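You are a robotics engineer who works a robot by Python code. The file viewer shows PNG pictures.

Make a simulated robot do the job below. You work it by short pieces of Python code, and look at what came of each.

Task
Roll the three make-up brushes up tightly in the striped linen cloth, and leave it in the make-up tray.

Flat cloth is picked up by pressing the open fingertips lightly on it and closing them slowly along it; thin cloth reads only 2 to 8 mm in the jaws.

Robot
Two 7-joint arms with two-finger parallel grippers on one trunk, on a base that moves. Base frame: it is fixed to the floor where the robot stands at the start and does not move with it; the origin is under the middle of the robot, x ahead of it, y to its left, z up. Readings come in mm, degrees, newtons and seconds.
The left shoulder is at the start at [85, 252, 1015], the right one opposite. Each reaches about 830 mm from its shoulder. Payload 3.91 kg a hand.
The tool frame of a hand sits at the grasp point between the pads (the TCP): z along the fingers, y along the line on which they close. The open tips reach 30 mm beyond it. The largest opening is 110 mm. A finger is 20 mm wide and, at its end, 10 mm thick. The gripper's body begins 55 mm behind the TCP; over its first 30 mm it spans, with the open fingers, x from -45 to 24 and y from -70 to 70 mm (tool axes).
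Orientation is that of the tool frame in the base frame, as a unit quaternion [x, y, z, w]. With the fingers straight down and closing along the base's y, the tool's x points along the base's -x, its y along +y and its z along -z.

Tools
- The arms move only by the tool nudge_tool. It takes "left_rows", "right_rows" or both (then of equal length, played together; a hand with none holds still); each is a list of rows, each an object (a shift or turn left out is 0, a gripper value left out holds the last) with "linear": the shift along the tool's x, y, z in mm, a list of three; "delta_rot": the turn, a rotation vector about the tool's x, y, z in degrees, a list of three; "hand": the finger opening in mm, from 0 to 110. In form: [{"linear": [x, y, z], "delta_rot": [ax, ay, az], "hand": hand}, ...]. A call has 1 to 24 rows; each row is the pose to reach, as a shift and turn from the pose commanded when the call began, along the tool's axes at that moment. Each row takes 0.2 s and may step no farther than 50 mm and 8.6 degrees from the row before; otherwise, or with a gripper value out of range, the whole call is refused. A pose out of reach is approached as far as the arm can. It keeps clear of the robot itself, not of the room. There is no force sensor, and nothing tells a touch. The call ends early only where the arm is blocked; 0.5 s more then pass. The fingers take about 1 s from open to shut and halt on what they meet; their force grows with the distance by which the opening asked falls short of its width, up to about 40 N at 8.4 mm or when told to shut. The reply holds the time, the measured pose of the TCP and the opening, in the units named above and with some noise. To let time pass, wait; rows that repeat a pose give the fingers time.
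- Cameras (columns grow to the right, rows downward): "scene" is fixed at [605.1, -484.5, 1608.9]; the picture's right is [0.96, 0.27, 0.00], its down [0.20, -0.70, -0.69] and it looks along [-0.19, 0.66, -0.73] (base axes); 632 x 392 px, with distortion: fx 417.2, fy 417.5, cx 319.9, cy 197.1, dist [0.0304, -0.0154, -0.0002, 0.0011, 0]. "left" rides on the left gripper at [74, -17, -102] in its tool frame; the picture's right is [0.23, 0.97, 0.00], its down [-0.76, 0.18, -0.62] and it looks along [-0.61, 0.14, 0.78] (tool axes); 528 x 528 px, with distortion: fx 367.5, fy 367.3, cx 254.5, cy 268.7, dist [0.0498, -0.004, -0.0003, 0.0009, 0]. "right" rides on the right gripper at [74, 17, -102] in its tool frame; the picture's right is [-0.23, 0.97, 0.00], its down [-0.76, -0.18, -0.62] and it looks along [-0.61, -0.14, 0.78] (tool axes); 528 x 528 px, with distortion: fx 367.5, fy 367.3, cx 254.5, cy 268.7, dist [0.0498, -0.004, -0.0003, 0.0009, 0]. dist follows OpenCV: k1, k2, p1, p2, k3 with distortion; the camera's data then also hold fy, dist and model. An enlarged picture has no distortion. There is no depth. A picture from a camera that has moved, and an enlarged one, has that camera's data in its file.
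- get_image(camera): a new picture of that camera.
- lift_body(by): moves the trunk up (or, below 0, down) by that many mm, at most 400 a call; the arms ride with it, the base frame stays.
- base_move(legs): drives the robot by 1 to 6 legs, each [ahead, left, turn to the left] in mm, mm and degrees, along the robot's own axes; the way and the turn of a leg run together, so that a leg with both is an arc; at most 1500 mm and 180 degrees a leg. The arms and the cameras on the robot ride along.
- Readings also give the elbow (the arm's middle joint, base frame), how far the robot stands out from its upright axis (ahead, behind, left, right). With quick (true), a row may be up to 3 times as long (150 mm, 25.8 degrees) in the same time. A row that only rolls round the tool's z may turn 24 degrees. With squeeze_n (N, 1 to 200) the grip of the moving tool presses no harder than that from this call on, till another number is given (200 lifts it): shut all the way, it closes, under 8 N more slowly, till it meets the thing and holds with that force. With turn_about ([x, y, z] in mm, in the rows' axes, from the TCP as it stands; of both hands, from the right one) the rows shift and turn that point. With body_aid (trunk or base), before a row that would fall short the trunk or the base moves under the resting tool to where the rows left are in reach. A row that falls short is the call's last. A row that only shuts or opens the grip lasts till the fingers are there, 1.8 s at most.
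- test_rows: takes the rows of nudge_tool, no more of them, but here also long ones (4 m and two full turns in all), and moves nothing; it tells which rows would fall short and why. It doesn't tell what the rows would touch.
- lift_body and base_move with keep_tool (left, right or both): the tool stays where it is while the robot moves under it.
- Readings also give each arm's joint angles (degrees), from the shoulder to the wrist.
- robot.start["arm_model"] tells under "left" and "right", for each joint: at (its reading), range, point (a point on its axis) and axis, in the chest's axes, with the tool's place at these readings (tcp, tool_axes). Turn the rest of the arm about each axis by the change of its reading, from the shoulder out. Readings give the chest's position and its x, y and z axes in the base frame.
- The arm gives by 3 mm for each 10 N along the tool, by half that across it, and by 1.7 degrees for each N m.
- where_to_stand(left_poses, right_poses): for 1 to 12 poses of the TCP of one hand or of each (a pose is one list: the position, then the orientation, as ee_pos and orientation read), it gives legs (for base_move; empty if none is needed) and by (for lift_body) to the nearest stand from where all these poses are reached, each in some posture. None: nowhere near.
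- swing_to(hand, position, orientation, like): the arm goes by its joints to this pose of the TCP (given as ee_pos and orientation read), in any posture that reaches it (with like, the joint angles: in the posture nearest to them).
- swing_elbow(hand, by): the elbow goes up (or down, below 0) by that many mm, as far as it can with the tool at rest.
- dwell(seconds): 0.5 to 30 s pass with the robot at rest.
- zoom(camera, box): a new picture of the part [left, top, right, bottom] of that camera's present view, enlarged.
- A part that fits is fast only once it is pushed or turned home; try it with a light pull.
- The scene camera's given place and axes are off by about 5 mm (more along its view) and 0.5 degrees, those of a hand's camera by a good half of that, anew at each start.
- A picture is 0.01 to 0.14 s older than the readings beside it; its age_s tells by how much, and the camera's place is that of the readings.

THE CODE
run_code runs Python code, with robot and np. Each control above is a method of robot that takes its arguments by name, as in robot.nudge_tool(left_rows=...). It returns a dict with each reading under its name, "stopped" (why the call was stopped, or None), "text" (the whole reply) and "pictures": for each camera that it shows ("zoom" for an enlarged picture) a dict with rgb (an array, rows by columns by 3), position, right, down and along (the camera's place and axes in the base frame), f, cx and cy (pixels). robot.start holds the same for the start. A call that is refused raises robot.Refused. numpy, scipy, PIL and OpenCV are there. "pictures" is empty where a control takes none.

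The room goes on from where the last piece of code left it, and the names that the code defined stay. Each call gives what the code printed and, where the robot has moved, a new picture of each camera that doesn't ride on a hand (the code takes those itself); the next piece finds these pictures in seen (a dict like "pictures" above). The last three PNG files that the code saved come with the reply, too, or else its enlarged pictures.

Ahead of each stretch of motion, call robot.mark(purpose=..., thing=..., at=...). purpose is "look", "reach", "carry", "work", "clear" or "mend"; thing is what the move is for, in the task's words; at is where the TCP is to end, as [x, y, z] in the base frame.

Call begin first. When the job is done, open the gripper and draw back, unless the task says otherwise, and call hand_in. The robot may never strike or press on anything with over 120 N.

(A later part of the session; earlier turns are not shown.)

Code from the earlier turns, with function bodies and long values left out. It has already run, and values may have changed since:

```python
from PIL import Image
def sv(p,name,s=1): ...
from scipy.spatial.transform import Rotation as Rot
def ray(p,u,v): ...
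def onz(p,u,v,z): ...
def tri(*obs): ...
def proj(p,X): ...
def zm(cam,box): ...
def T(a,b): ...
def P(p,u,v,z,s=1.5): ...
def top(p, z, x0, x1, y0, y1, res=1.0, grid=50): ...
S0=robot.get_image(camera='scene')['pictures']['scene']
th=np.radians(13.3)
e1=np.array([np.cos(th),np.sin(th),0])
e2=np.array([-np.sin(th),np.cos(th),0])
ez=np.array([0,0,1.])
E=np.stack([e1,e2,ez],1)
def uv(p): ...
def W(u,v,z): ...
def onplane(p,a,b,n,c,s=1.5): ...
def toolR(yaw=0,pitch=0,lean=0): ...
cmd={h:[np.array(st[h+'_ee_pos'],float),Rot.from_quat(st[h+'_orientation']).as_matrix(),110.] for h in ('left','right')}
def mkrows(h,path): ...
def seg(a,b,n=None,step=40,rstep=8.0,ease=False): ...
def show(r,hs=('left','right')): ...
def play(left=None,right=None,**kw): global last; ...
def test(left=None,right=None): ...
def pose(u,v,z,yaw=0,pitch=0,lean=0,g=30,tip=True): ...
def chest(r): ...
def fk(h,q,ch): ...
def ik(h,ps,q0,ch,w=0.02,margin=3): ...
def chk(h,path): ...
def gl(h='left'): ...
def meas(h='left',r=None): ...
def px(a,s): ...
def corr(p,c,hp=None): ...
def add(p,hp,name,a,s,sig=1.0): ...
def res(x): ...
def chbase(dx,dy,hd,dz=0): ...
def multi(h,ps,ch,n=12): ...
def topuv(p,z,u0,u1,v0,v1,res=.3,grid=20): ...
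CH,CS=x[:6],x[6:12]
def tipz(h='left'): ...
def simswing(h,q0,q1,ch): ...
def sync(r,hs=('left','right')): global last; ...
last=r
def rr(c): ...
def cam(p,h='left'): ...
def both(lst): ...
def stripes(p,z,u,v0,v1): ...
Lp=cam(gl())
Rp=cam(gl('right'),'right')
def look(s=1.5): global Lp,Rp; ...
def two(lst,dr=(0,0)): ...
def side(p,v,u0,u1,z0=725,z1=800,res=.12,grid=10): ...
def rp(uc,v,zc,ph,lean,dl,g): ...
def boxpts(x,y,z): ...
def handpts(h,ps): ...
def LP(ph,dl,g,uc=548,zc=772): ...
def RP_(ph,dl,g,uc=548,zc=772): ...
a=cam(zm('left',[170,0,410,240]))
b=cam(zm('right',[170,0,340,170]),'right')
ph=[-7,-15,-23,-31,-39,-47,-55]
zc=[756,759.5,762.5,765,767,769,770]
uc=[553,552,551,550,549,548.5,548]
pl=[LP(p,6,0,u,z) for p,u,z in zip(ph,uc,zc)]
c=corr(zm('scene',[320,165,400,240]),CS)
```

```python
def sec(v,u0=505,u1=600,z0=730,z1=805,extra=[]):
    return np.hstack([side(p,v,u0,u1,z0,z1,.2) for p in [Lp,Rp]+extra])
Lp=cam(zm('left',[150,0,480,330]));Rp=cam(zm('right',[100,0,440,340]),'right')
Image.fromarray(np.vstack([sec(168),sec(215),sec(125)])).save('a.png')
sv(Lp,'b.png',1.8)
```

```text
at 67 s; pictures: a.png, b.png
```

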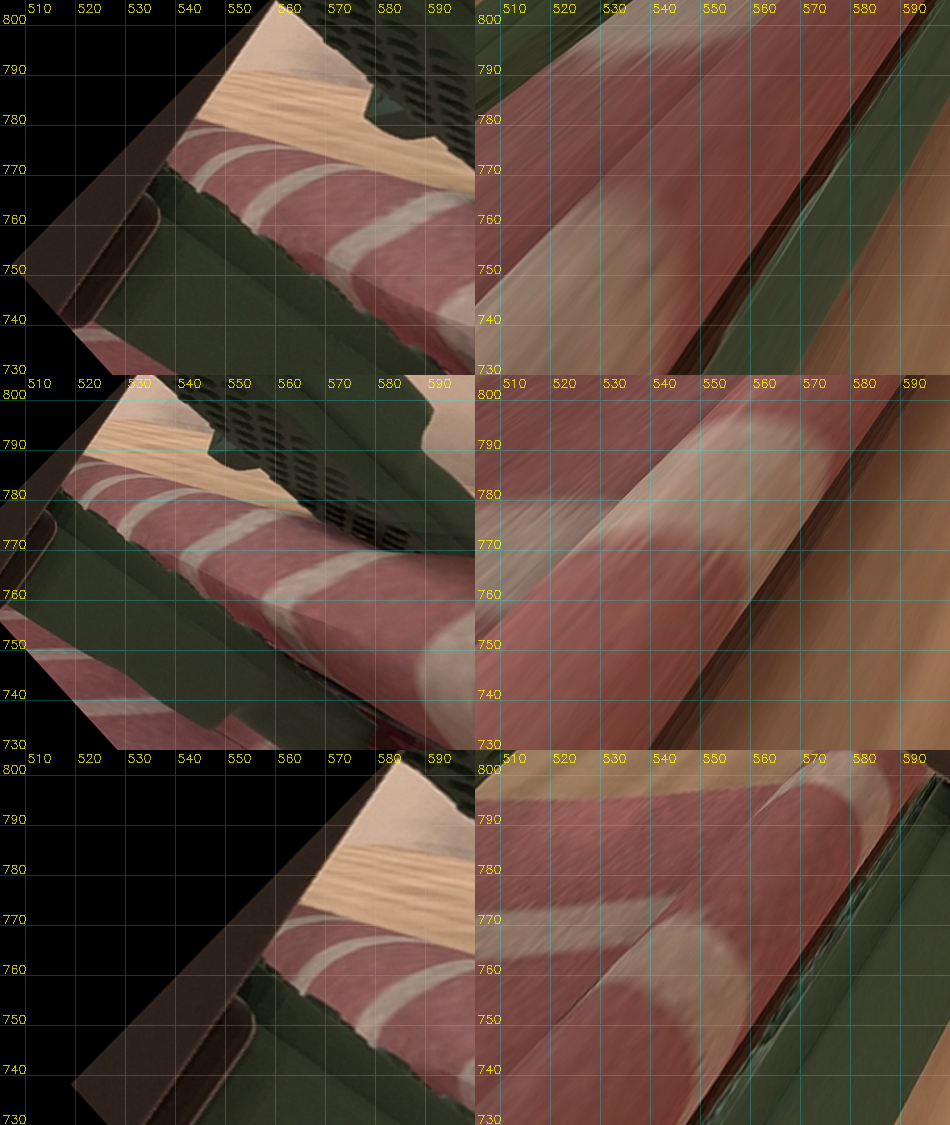

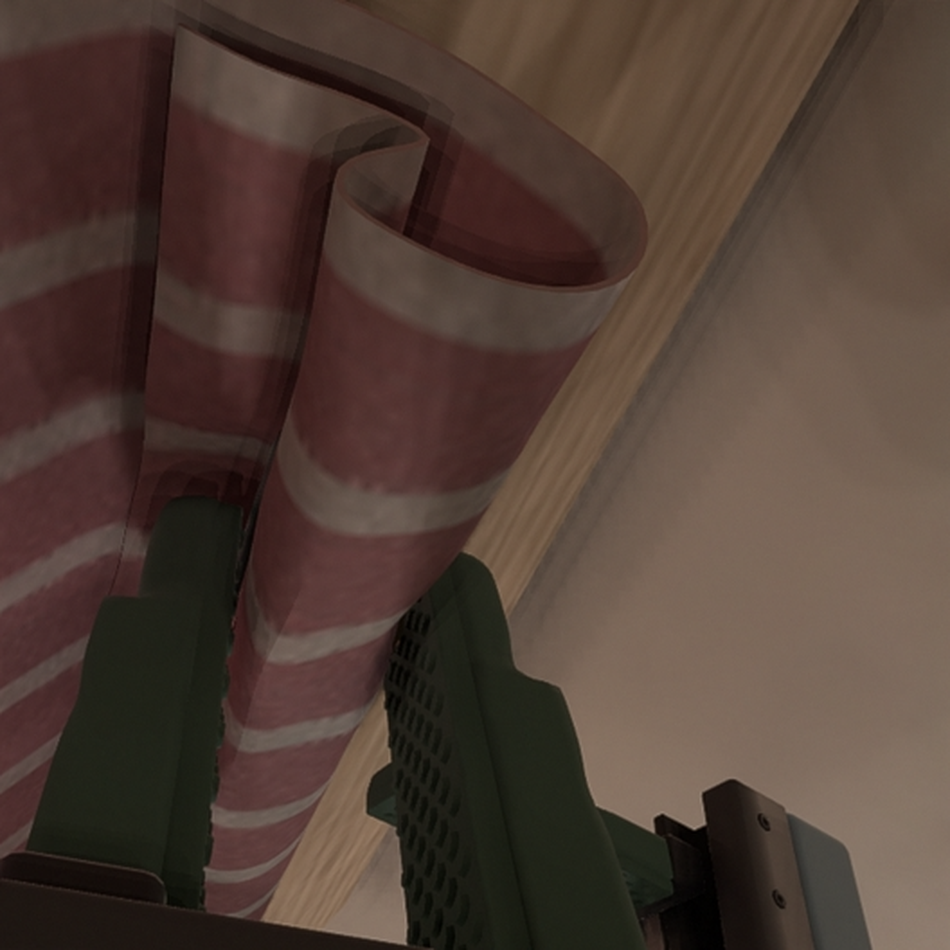

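```python
l=LP(-55,6,0,548,773)
pr=[RP_(35,-15,45,548,770),RP_(35,0,44,548,768.5),RP_(35,7.5,44,548,768.5),RP_(35,7.5,0,548,768.5)]
robot.mark(purpose='work',thing='roll the brushes up in the striped linen cloth',at=[float(x) for x in pr[-1][0]])
play(left=[l]*4,right=pr,squeeze_n=7);print(tipz(),tipz('right'))
look();c=corr(zm('scene',[320,165,400,240]),CS);sv(c,'c.png',1.5)
```

```text
left uvz [528.8 249.5 785.4] err [-0.8  0.3 -0.5] rerr [-0.  -0.1  0.2] w 13.2 elbow [180.3, 668.6, 944.4] q [107.0, 54.0, -98.5, 135.7, 9.0, -63.3, 4.2]
right uvz [559.5 156.8 785.5] err [-0.2  0.   0.4] rerr [ 0.3 -0.1  0.2] w 16.2 elbow [450.1, -18.4, 935.8] q [110.1, 0.9, -77.2, 51.5, -68.9, 94.4, -33.1]
t 70.3 stopped None chest [70.0, 125.3, 1026.9]
[552.2 240.4 769.1] [543.5 168.1 762.7]
at 70 s; pictures: scene, a.png, b.png, c.png
```

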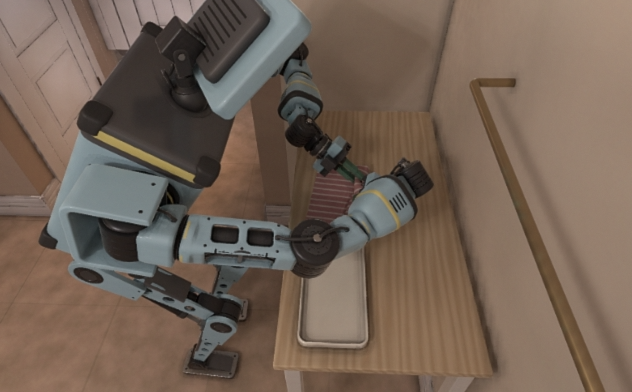

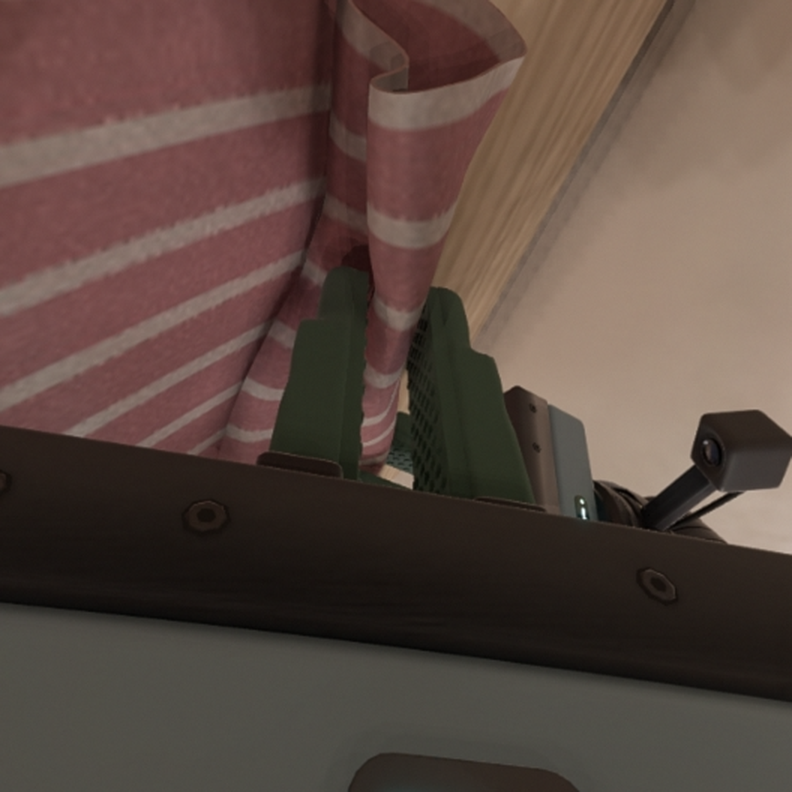

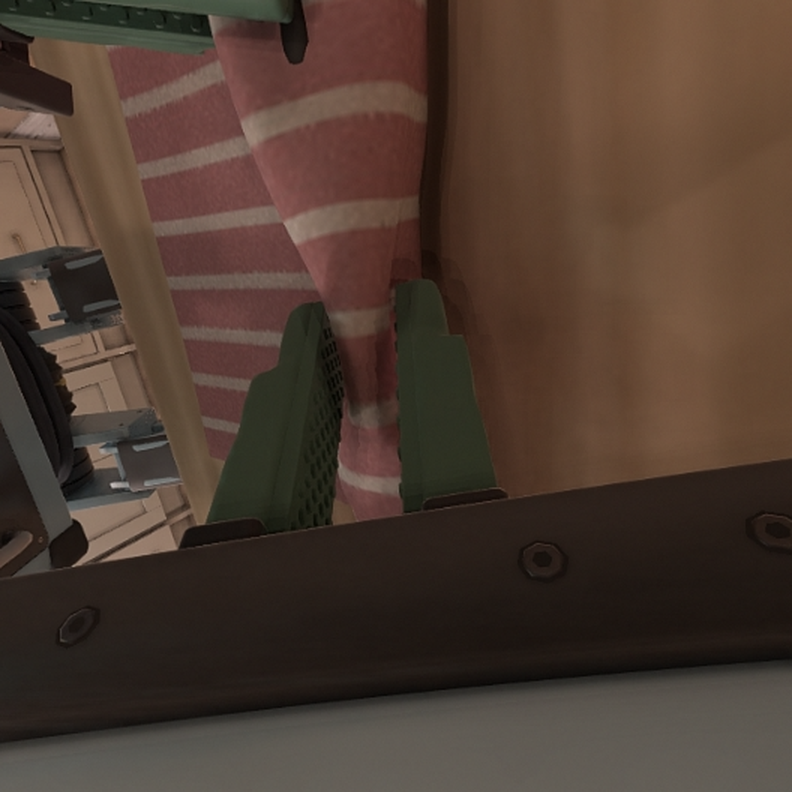

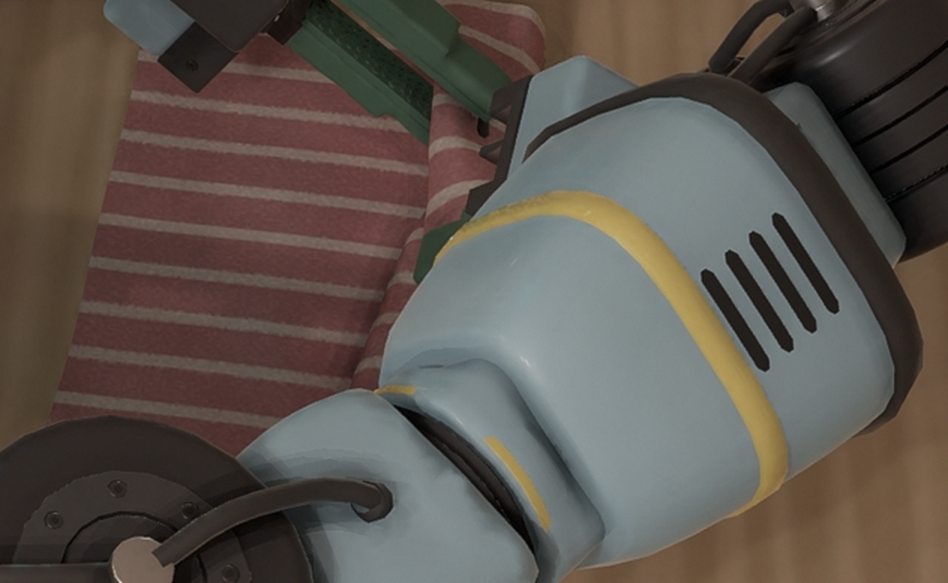

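```python
Lp=cam(zm('left',[110,0,440,330]));Rp=cam(zm('right',[60,0,420,360]),'right')
c=corr(zm('scene',[295,155,405,240]),CS)
sv(Lp,'a.png',1.8);sv(Rp,'b.png',1.8)
Image.fromarray(topuv(c,740,380,620,60,350,.3,20)).save('c.png')
```

```text
at 70 s; pictures: a.png, b.png, c.png
```

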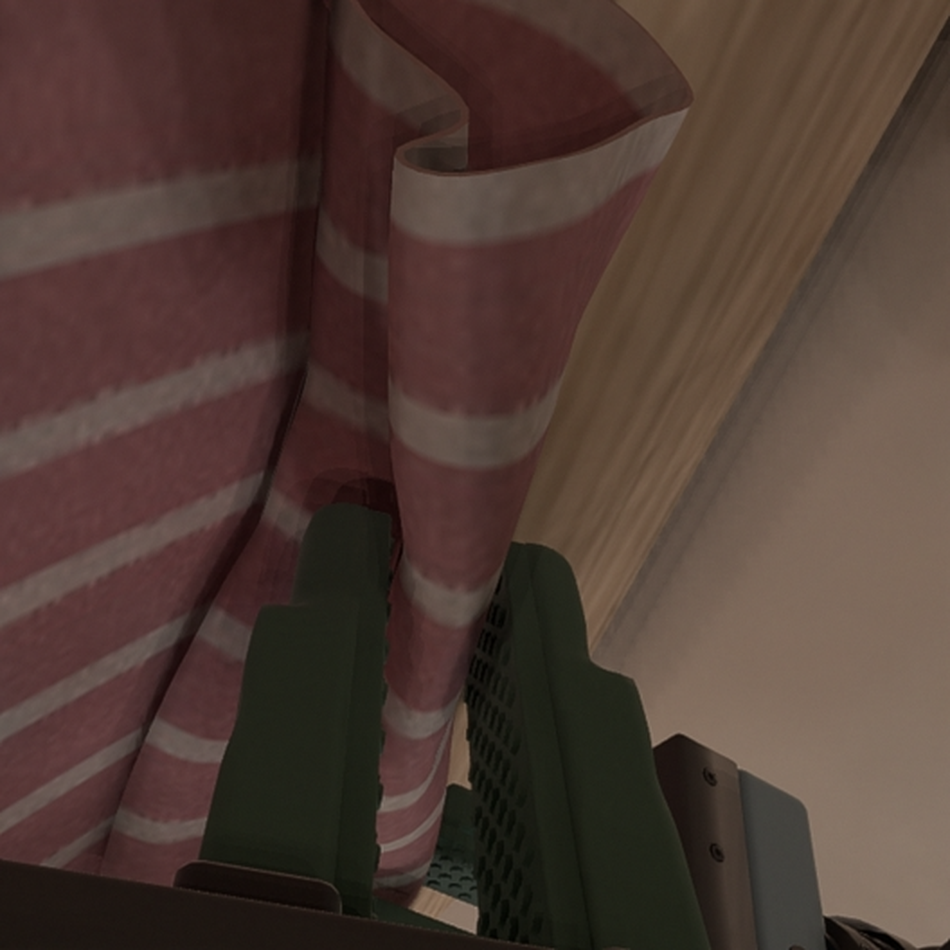

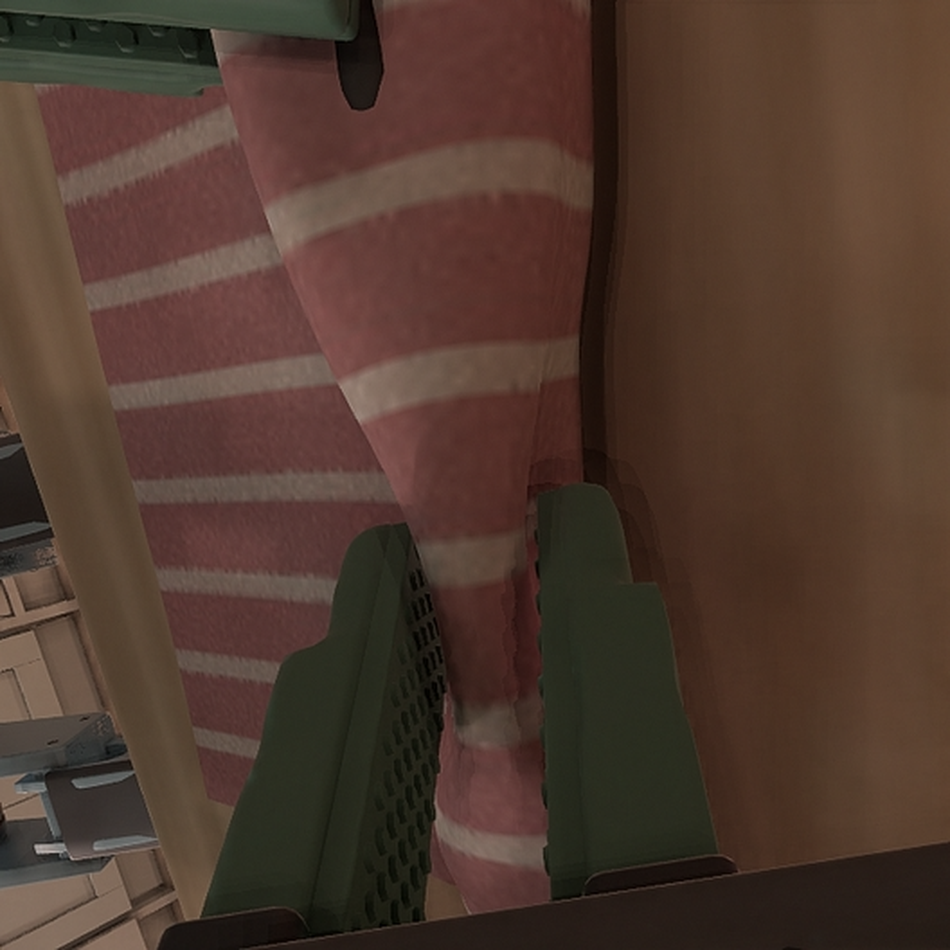

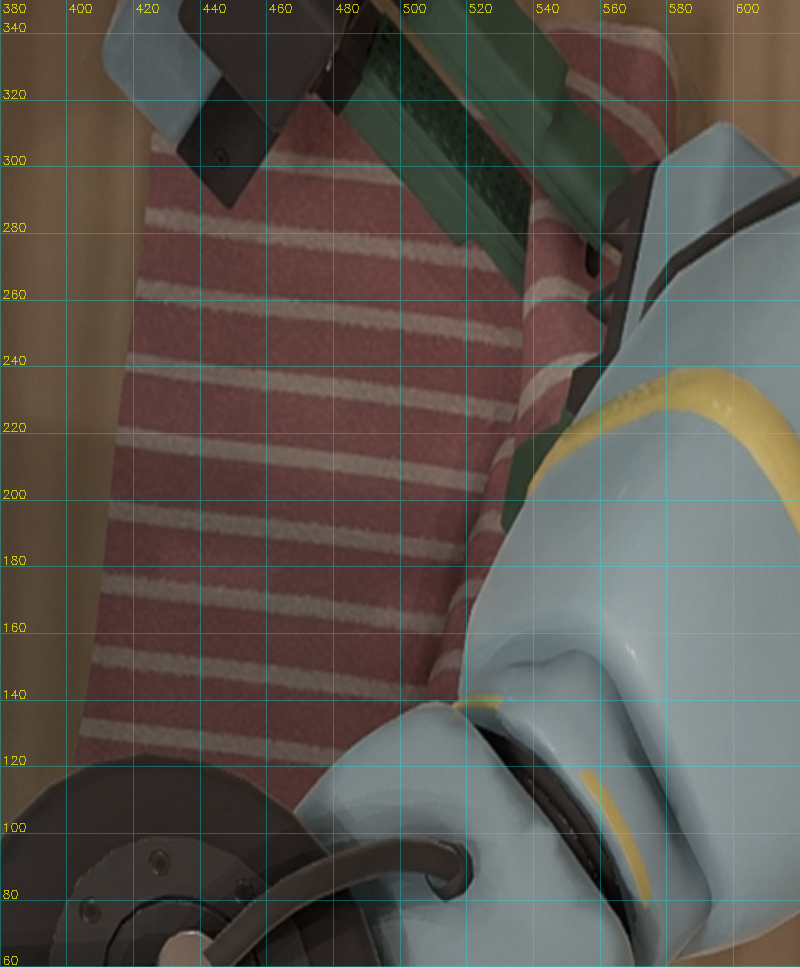

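```python
chn=chest(last)
for a in [(430,-200,850,0,0,0),(400,-250,860,0,0,0),(420,-230,850,30,-15,0)]:
    q=np.array(last['right_joint angles']);t=pose(*a)
    for ps in seg(cmd['right'],t,n=6): q,e=ik('right',ps,q,chn)
    p,R,pts=fk('right',q,chn);print(a,round(e,1),q.round(0),'elbow',uv(pts[3]).round(),'px',proj(S0,np.array([pts[3],pts[5],p])).round().tolist())
print(proj(S0,np.array([W(400,90,740),W(570,90,740),W(485,-85,740)])))
```

```text
(430, -200, 850, 0, 0, 0) 0.0 [120.  69. -73. 129. -84. 100. -30.] elbow [ 255. -448. 1011.] px [[157.0, 414.0], [302.0, 241.0], [305.0, 300.0]]
(400, -250, 860, 0, 0, 0) 0.0 [119.  80. -70. 132. -81. 101. -38.] elbow [ 193. -470. 1017.] px [[101.0, 430.0], [279.0, 262.0], [286.0, 321.0]]
(420, -230, 850, 30, -15, 0) 0.9 [119.  83. -72. 141. -94.  90. -63.] elbow [ 179. -473. 1017.] px [[89.0, 432.0], [259.0, 257.0], [295.0, 315.0]]
[[302.3 229. ]
 [366.1 231.2]
 [332.7 287.7]]
at 70 s; pictures: none, as the robot has not moved
```

```python
c0=cmd['right']
park=pose(405,-235,865,0,0,0,40)
a=RP_(35,-10,30,548,769);b=RP_(33,-40,34,548,772);b[0]=b[0]+W(0,-12,0)
pr=[[c0[0],c0[1],28],a,b]+seg(b,park,n=14,ease=True);print(chk('right',pr))
robot.mark(purpose='mend',thing='bundle of cloth and brushes (free the right hand)',at=[float(x) for x in park[0]])
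play(right=pr);print(last['left_gripper_width'])
Lp=cam(zm('left',[110,0,440,330]));sv(Lp,'a.png',1.8)
c=corr(zm('scene',[325,160,405,240]),CS);sv(c,'b.png',2)
c2=corr(zm('scene',[295,155,405,240]),CS)
Image.fromarray(topuv(c2,740,380,620,60,350,.3,20)).save('c.png')
```

```text
(17, [np.float64(45.26888762376588), np.float64(4.202360266809181)])
right uvz [ 403.7 -235.6  895.9] err [-1.3 -0.6  0.9] rerr [0.  0.  0.2] w 39.3 elbow [308.4, -404.1, 1018.9] q [120.1, 77.0, -70.1, 132.2, -80.6, 101.9, -34.7]
t 74.3 stopped None chest [69.8, 125.3, 1027.3]
12.9
at 74 s; pictures: scene, a.png, b.png, c.png
```

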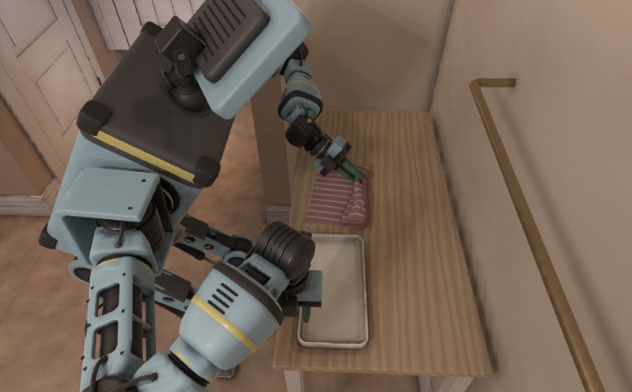

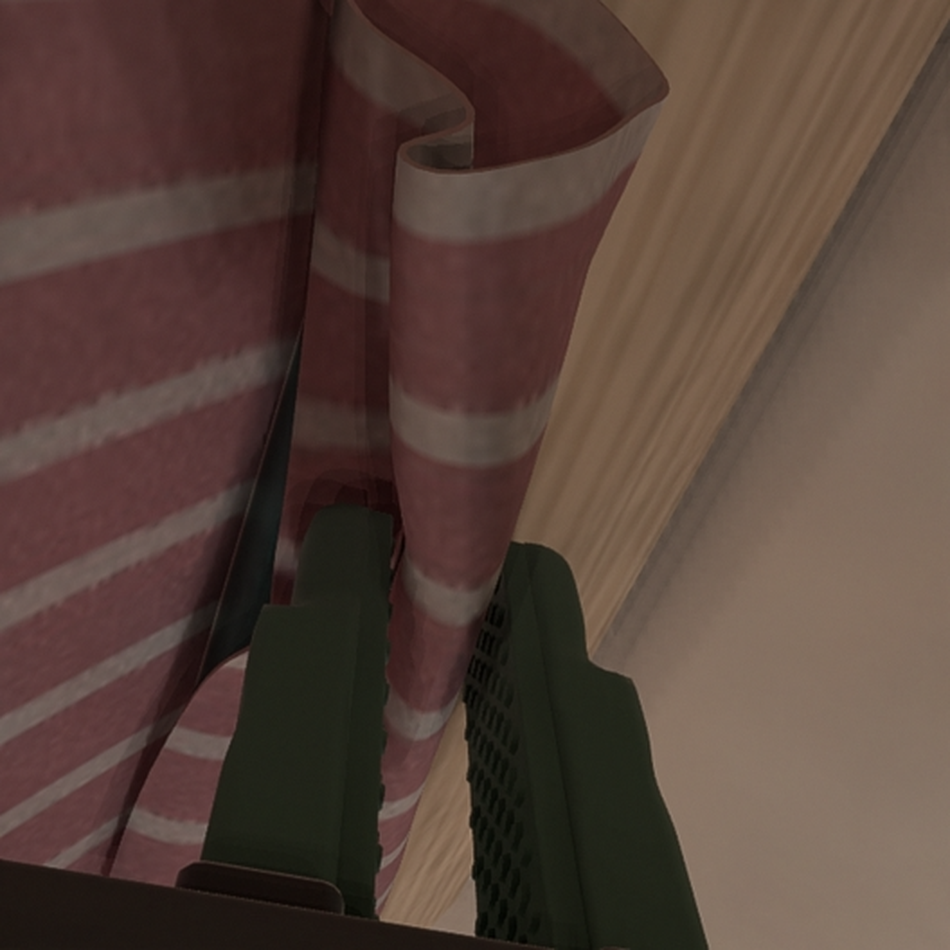

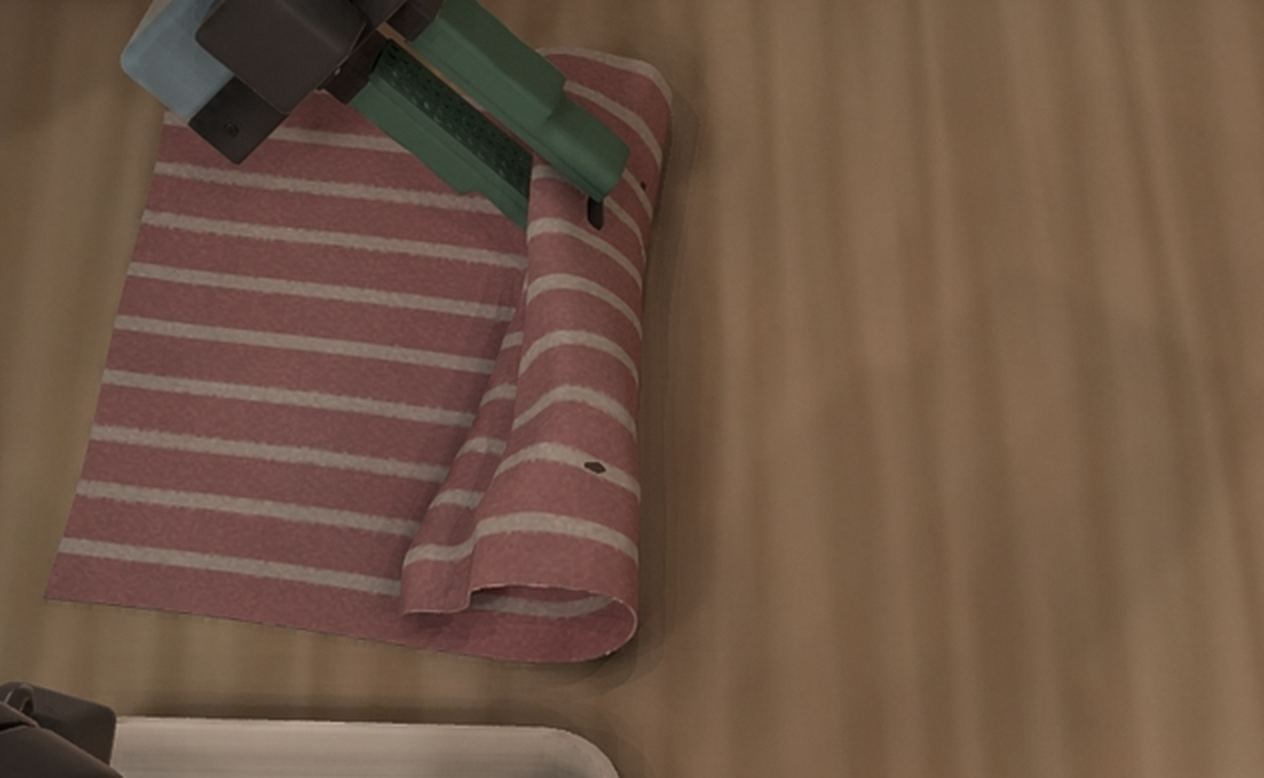

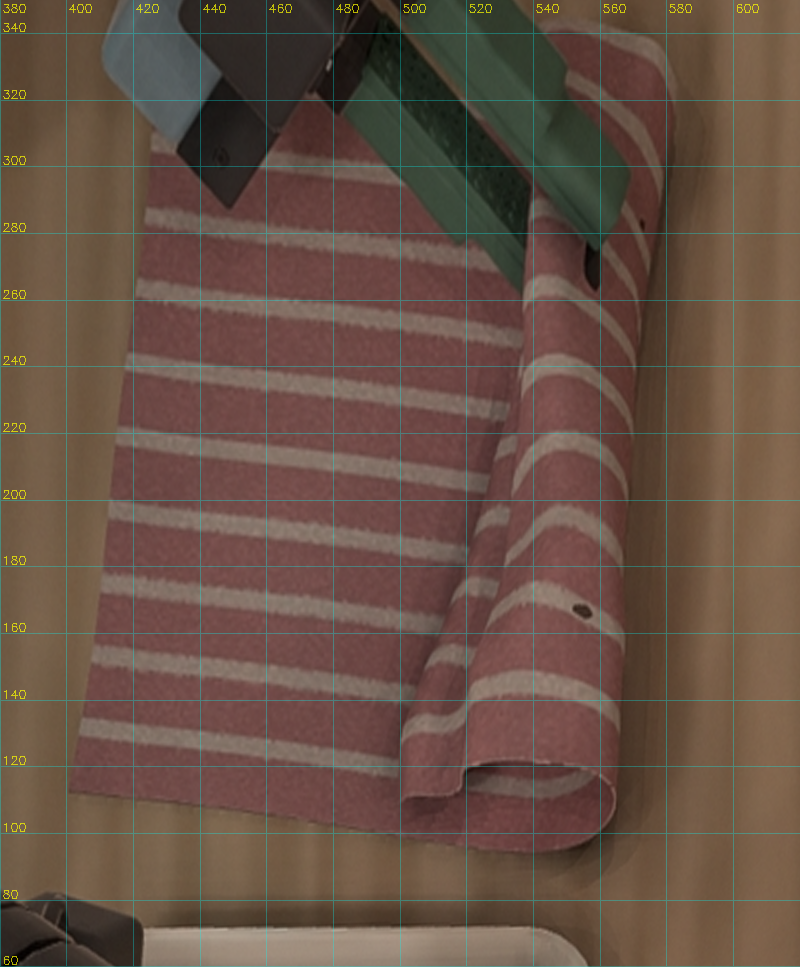

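```python
def yawed(ps,psi,piv):
    Q=Rot.from_rotvec([0,0,np.radians(psi)]).as_matrix()
    return [piv+Q@(ps[0]-piv),Q@ps[1],ps[2]]
def LQ(uc,v,zc,ph,psi,dl=6,g=0,lean=18): return yawed(rp(uc,v,zc,ph,lean,dl,g),psi,W(uc,v,zc))
pl=[LQ(547,241,778,-53,-1.5),LQ(545,243,784,-50,-3.5),LQ(541,245,789,-47,-5.5),LQ(536,246,793,-45,-7),LQ(531,247,796,-43,-7),LQ(526,248,797,-41,-7)]
robot.mark(purpose='mend',thing='gather the brushes in the fold of the cloth',at=[float(x) for x in pl[-1][0]])
play(left=pl);print(uv(last['left_elbow']))
def views():
    global Lp,Sc
    Lp=cam(gl());sv(Lp,'a.png',1.8)
    Sc=corr(zm('scene',[315,160,405,240]),CS);sv(Sc,'b.png',2)
    c2=corr(zm('scene',[290,155,405,240]),CS)
    Image.fromarray(topuv(c2,740,360,620,60,350,.3,20)).save('c.png')
views()
```

```text
left uvz [513.1 260.5 811.6] err [ 0.6  1.5 -2.4] rerr [-0.1 -0.3 -0.2] w 12.9 elbow [161.2, 681.2, 995.2] q [119.5, 59.2, -99.7, 136.2, 40.1, -54.3, -10.4]
t 76.0 stopped None chest [70.5, 124.6, 1031.1]
[313.6 625.8 995.2]
at 76 s; pictures: scene, a.png, b.png, c.png
```

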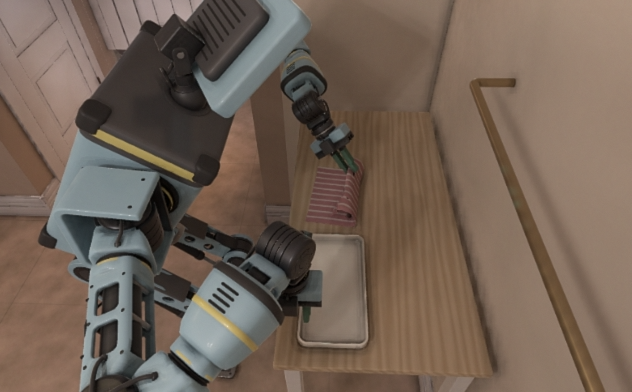

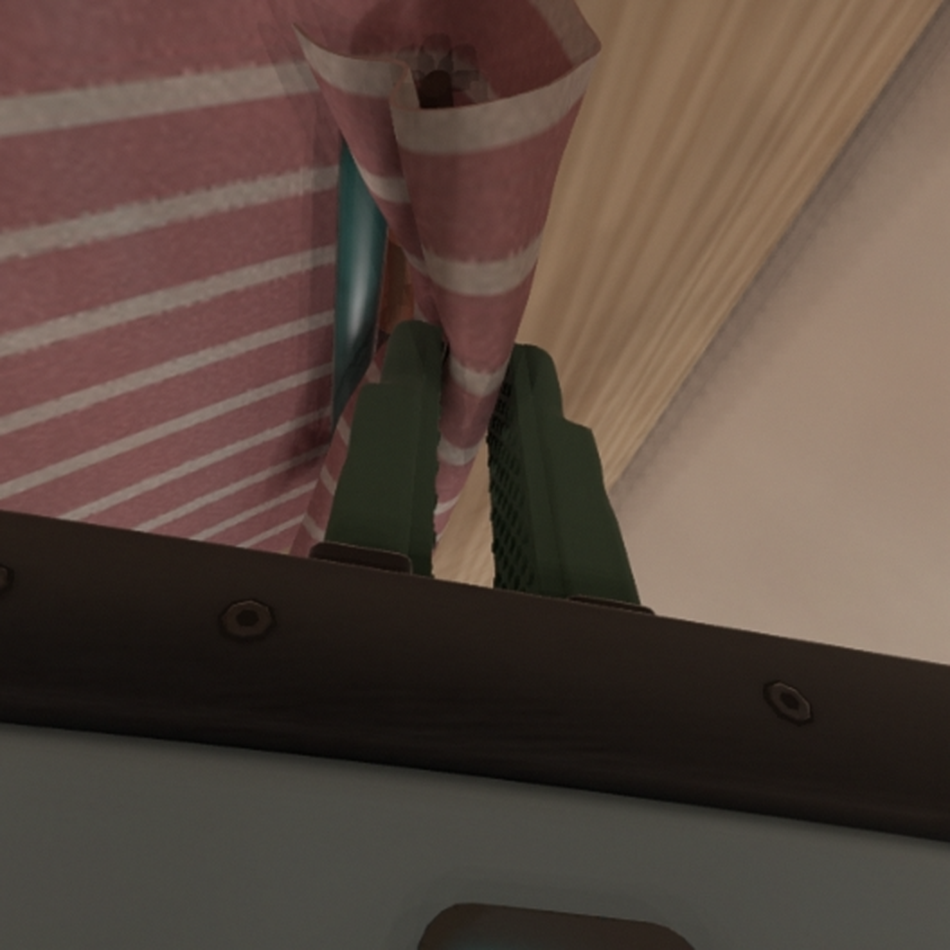

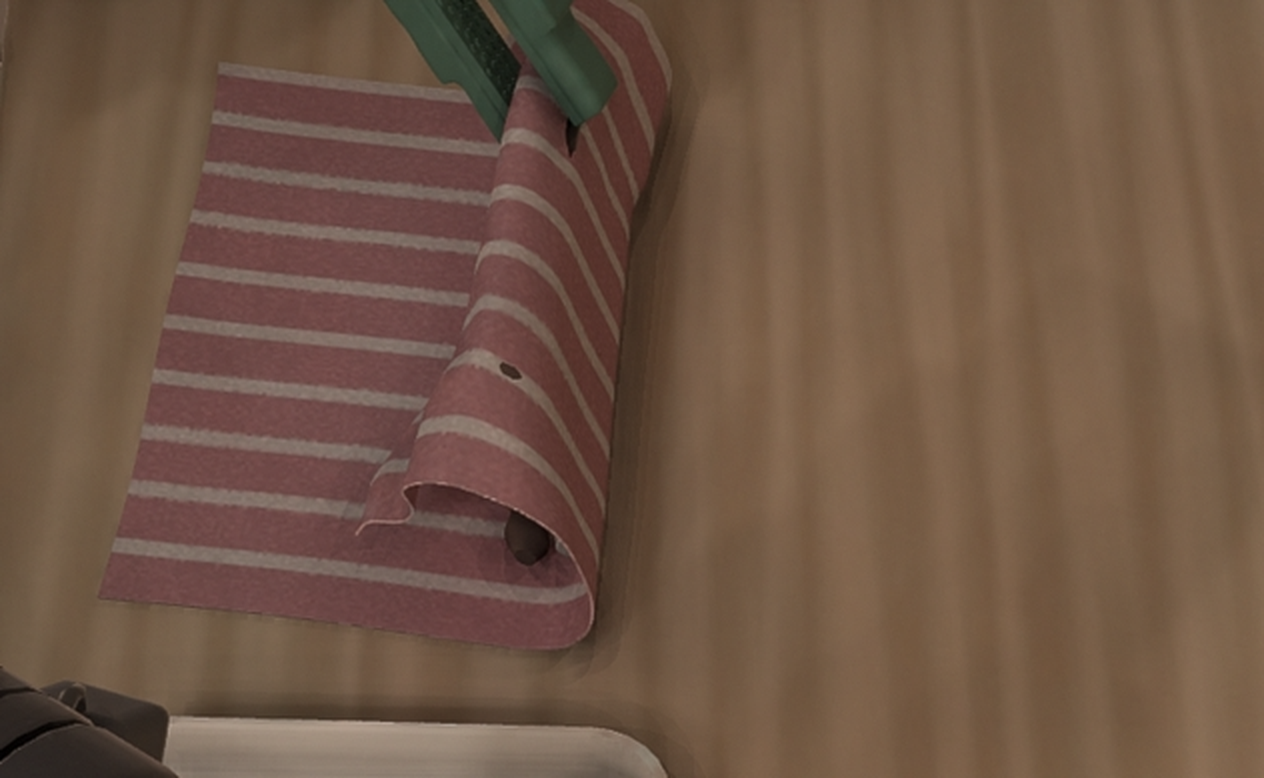

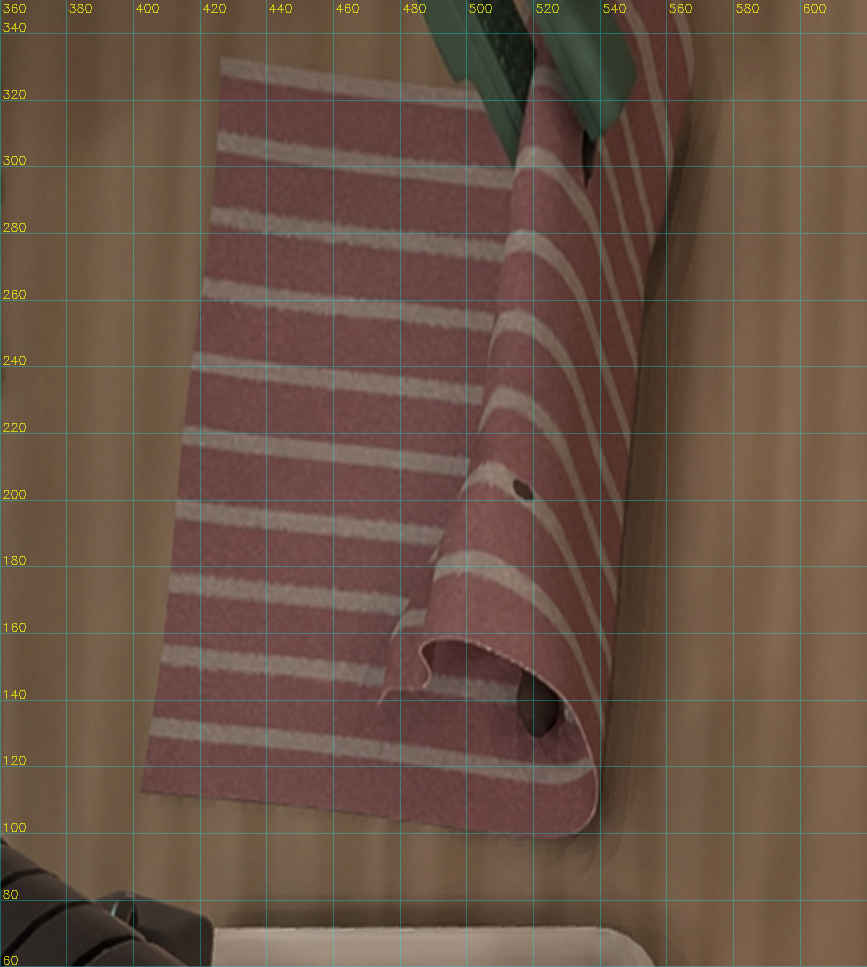

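```python
psi=-7.0
def setframe(p):
    global E,e1,e2,th
    th=np.radians(13.3+p); e1=np.array([np.cos(th),np.sin(th),0]); e2=np.array([-np.sin(th),np.cos(th),0]); E=np.stack([e1,e2,ez],1)
E0=E.copy(); setframe(-7)
show(last,['left']);print(tipz())
Lz=cam(zm('left',[100,0,400,300]))
Image.fromarray(np.hstack([topuv(Lz,747,420,580,140,400,.3,10),topuv(Sc,747,420,580,140,400,.3,10)])).save('a.png')
c=corr(zm('scene',[325,195,375,232]),CS)
Image.fromarray(side(c,163,440,550,725,815)).save('b.png')
```

```text
left uvz [477.5 321.1 811.6] err [ 0.5  1.6 -2.4] rerr [-0.  -0.3 -0.2] w 12.9 elbow [161.2, 681.2, 995.2] q [119.5, 59.2, -99.7, 136.2, 40.1, -54.3, -10.4]
t 76.0 stopped None chest [70.5, 124.6, 1031.1]
[496.3 311.8 790.2]
at 76 s; pictures: a.png, b.png
```

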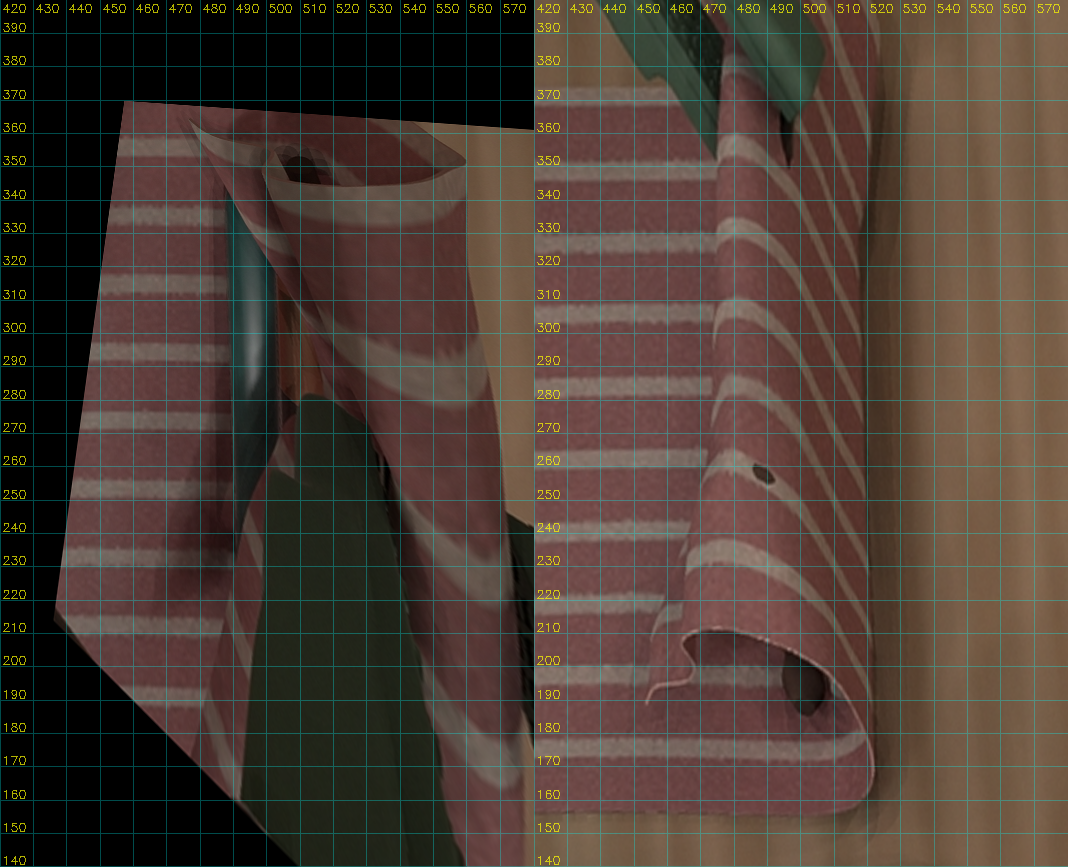

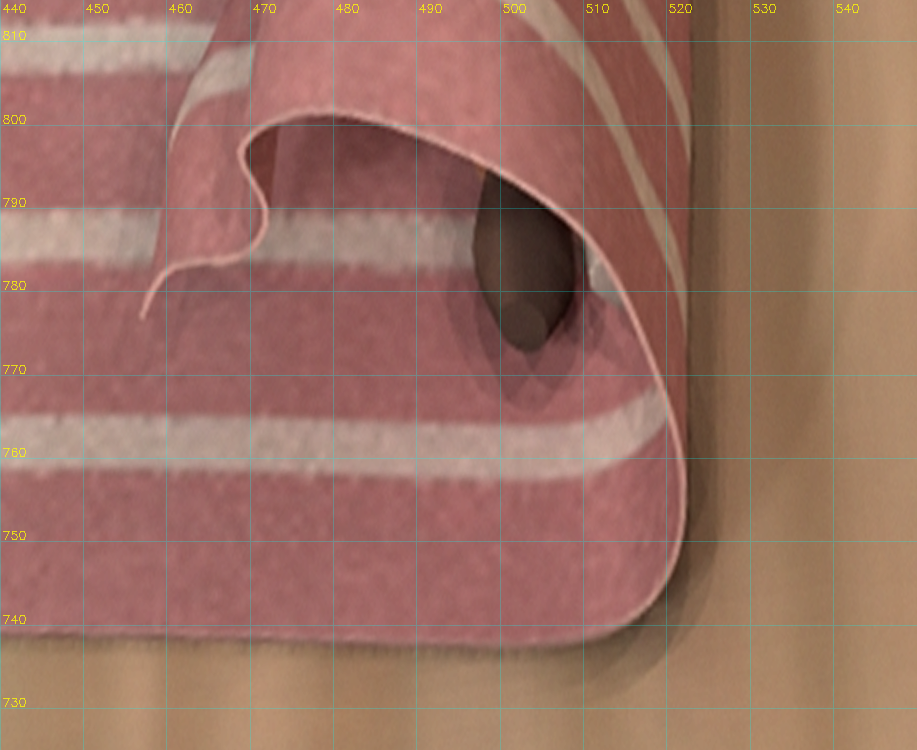

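```python
vL=310.5
pl=[rp(489,vL,789,-40,18,6,0),rp(486,vL,779,-39,18,6,0),rp(484,vL,769,-38,18,6,0),rp(483,vL,762,-38,18,6,0),rp(483,vL,759.5,-38,18,6,0)]
q=np.array(last['left_joint angles'])
for ps in pl: q,e=ik('left',ps,q,chest(last))
print(q.round(),fk('left',q,chest(last))[2][3]@E0)
robot.mark(purpose='mend',thing='lay the black brush and flap down in front of the other brushes',at=[float(x) for x in pl[-1][0]])
play(left=pl);print(tipz(),np.array(last['left_elbow'])@E0)
def views(u0=440,u1=550,ve=163):
    global Lp,Sc,Se
    Lp=cam(gl());sv(Lp,'a.png',1.8)
    Sc=corr(zm('scene',[290,155,400,240]),CS);sv(Sc,'b.png',2)
    q=proj(corr(S0,CS),np.array([W(u0,ve,725),W(u1,ve,725),W(u0,ve,800),W(u1,ve,800)]))
    Se=corr(zm('scene',[int(q[:,0].min()-1),int(q[:,1].min()-1),int(q[:,0].max()+2),int(q[:,1].max()+2)]),CS)
    Image.fromarray(side(Se,ve,u0,u1,725,800)).save('c.png')
views()
```

```text
[ 116.   58. -102.  135.   38.  -53.   -9.] [316.3 621.9 982.7]
left uvz [468.7 321.7 776.5] err [-0.4  1.9 -0.8] rerr [-0.  -0.  -0.2] w 12.9 elbow [162.8, 681.8, 981.3] q [115.2, 58.5, -101.1, 134.3, 37.9, -52.8, -10.2]
t 77.3 stopped None chest [70.5, 124.6, 1031.1]
[486.3 312.4 754. ] [315.3 626.1 981.3]
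at 77 s; pictures: scene, a.png, b.png, c.png
```

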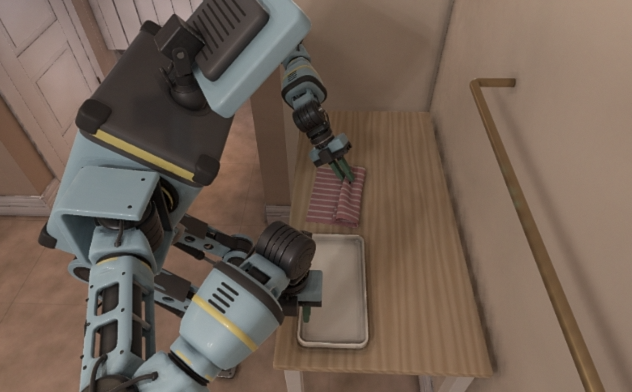

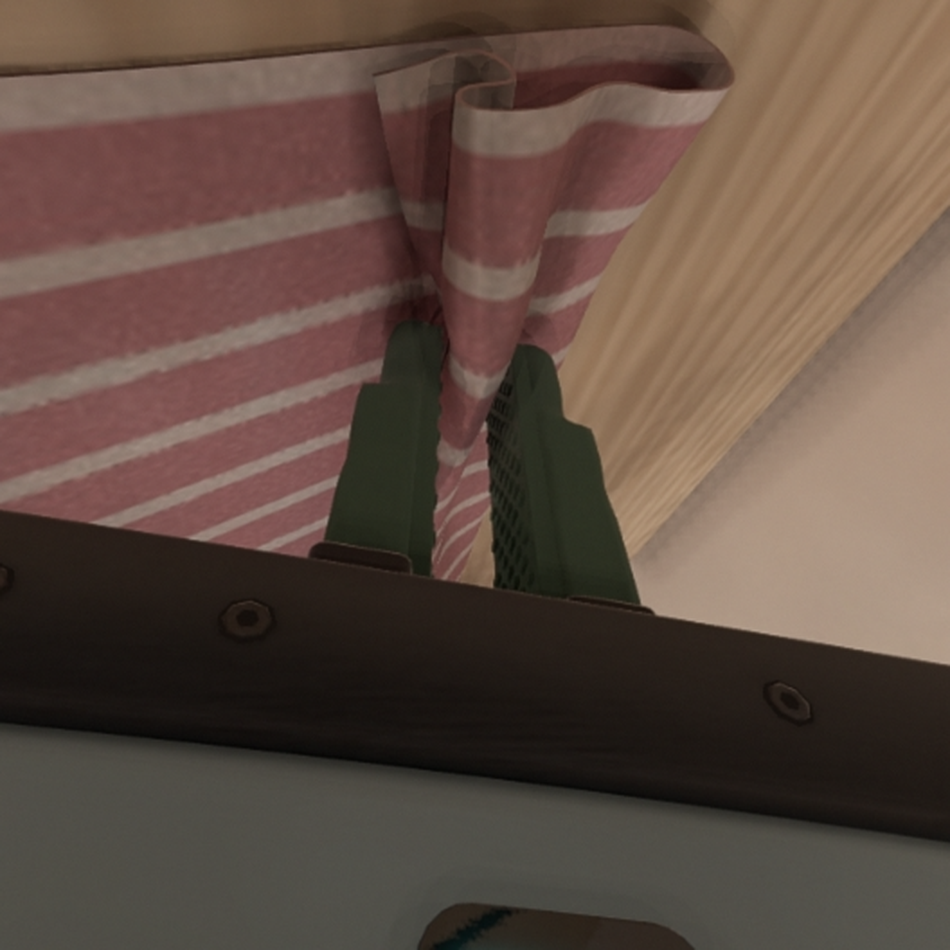

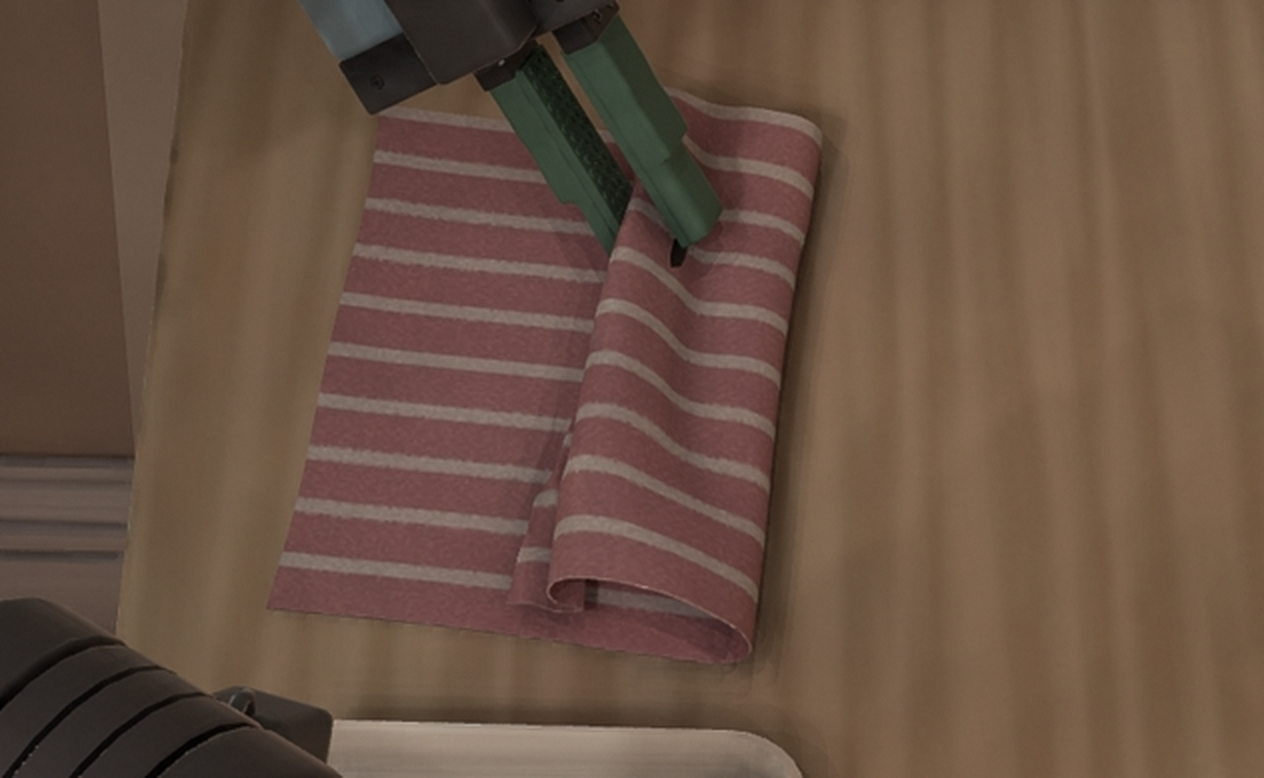

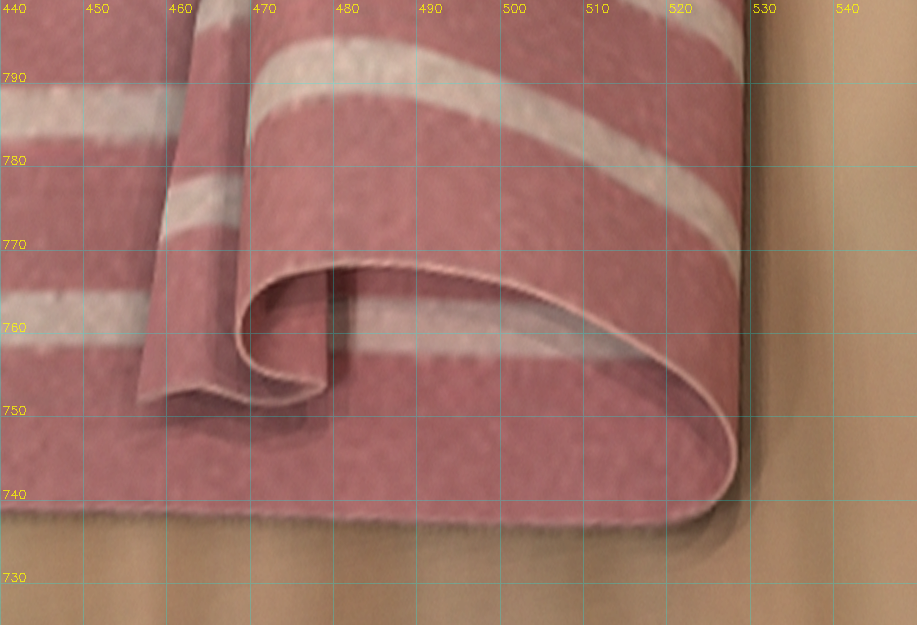

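```python
c0=cmd['left']
a=rp(483,vL,760.5,-38,18,6,21);b=rp(483,vL,760.5,-36,17,-6,22);c=rp(483,vL,761,-32,14,-22,24)
t=pose(452,272,778,90,0,0,64)
mid=seg(c,t,n=12)
for i,ps in enumerate(mid):
    ps[0]=ps[0]+np.array([0,0,8*np.sin(np.pi*(i+1)/12)])
pl=[a,b,c]+mid;print(chk('left',pl),[round(handpts('left',p)[:,2].min()) for p in pl])
test(left=pl+[pose(452,272,746,90,0,0,64),pose(500,272,746,90,0,0,64),pose(380,272,760,90,0,0,64)])
q=np.array(last['left_joint angles']);o=[]
for ps in pl: q,e=ik('left',ps,q,chest(last));o.append(round((fk('left',q,chest(last))[2][3]@E0)[1]))
print(o,q.round())
```

```text
(15, [np.float64(17.206520473033372), np.float64(8.231811337128688)]) [741, 751, 766, 768, 770, 772, 774, 775, 776, 777, 778, 778, 779, 778, 778]
every row is in reach
[622, 622, 615, 604, 594, 583, 572, 562, 552, 543, 536, 529, 523, 518, 515] [119.  34. -87. 116.  85. -92.  75.]
at 77 s; pictures: scene
```

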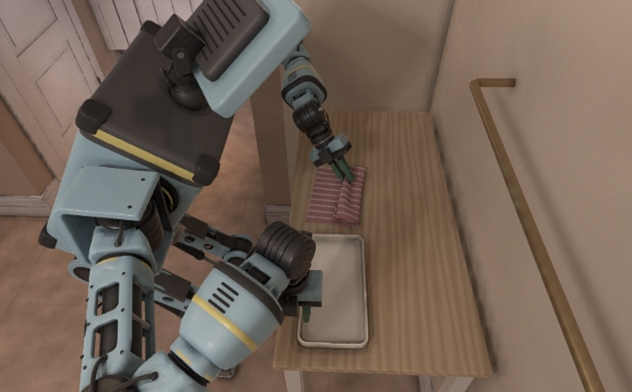

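```python
robot.mark(purpose='mend',thing='tighten the loop of cloth round the brushes',at=[float(x) for x in pose(452,272,746,90)[0]])
play(left=[a,a]+pl[1:]);print(tipz(),np.array(last['left_elbow'])@E0)
views()
```

```text
left uvz [451.5 273.4 806.9] err [-0.5  1.4 -1.1] rerr [ 0.4  0.2 -0.1] w 63.9 elbow [279.8, 595.8, 989.0] q [119.2, 33.9, -87.3, 115.4, 85.7, -91.9, 74.9]
t 81.2 stopped None chest [69.5, 126.8, 1028.5]
[451.4 273.6 776.9] [409.4 515.5 989. ]
at 81 s; pictures: scene, a.png, b.png, c.png
```

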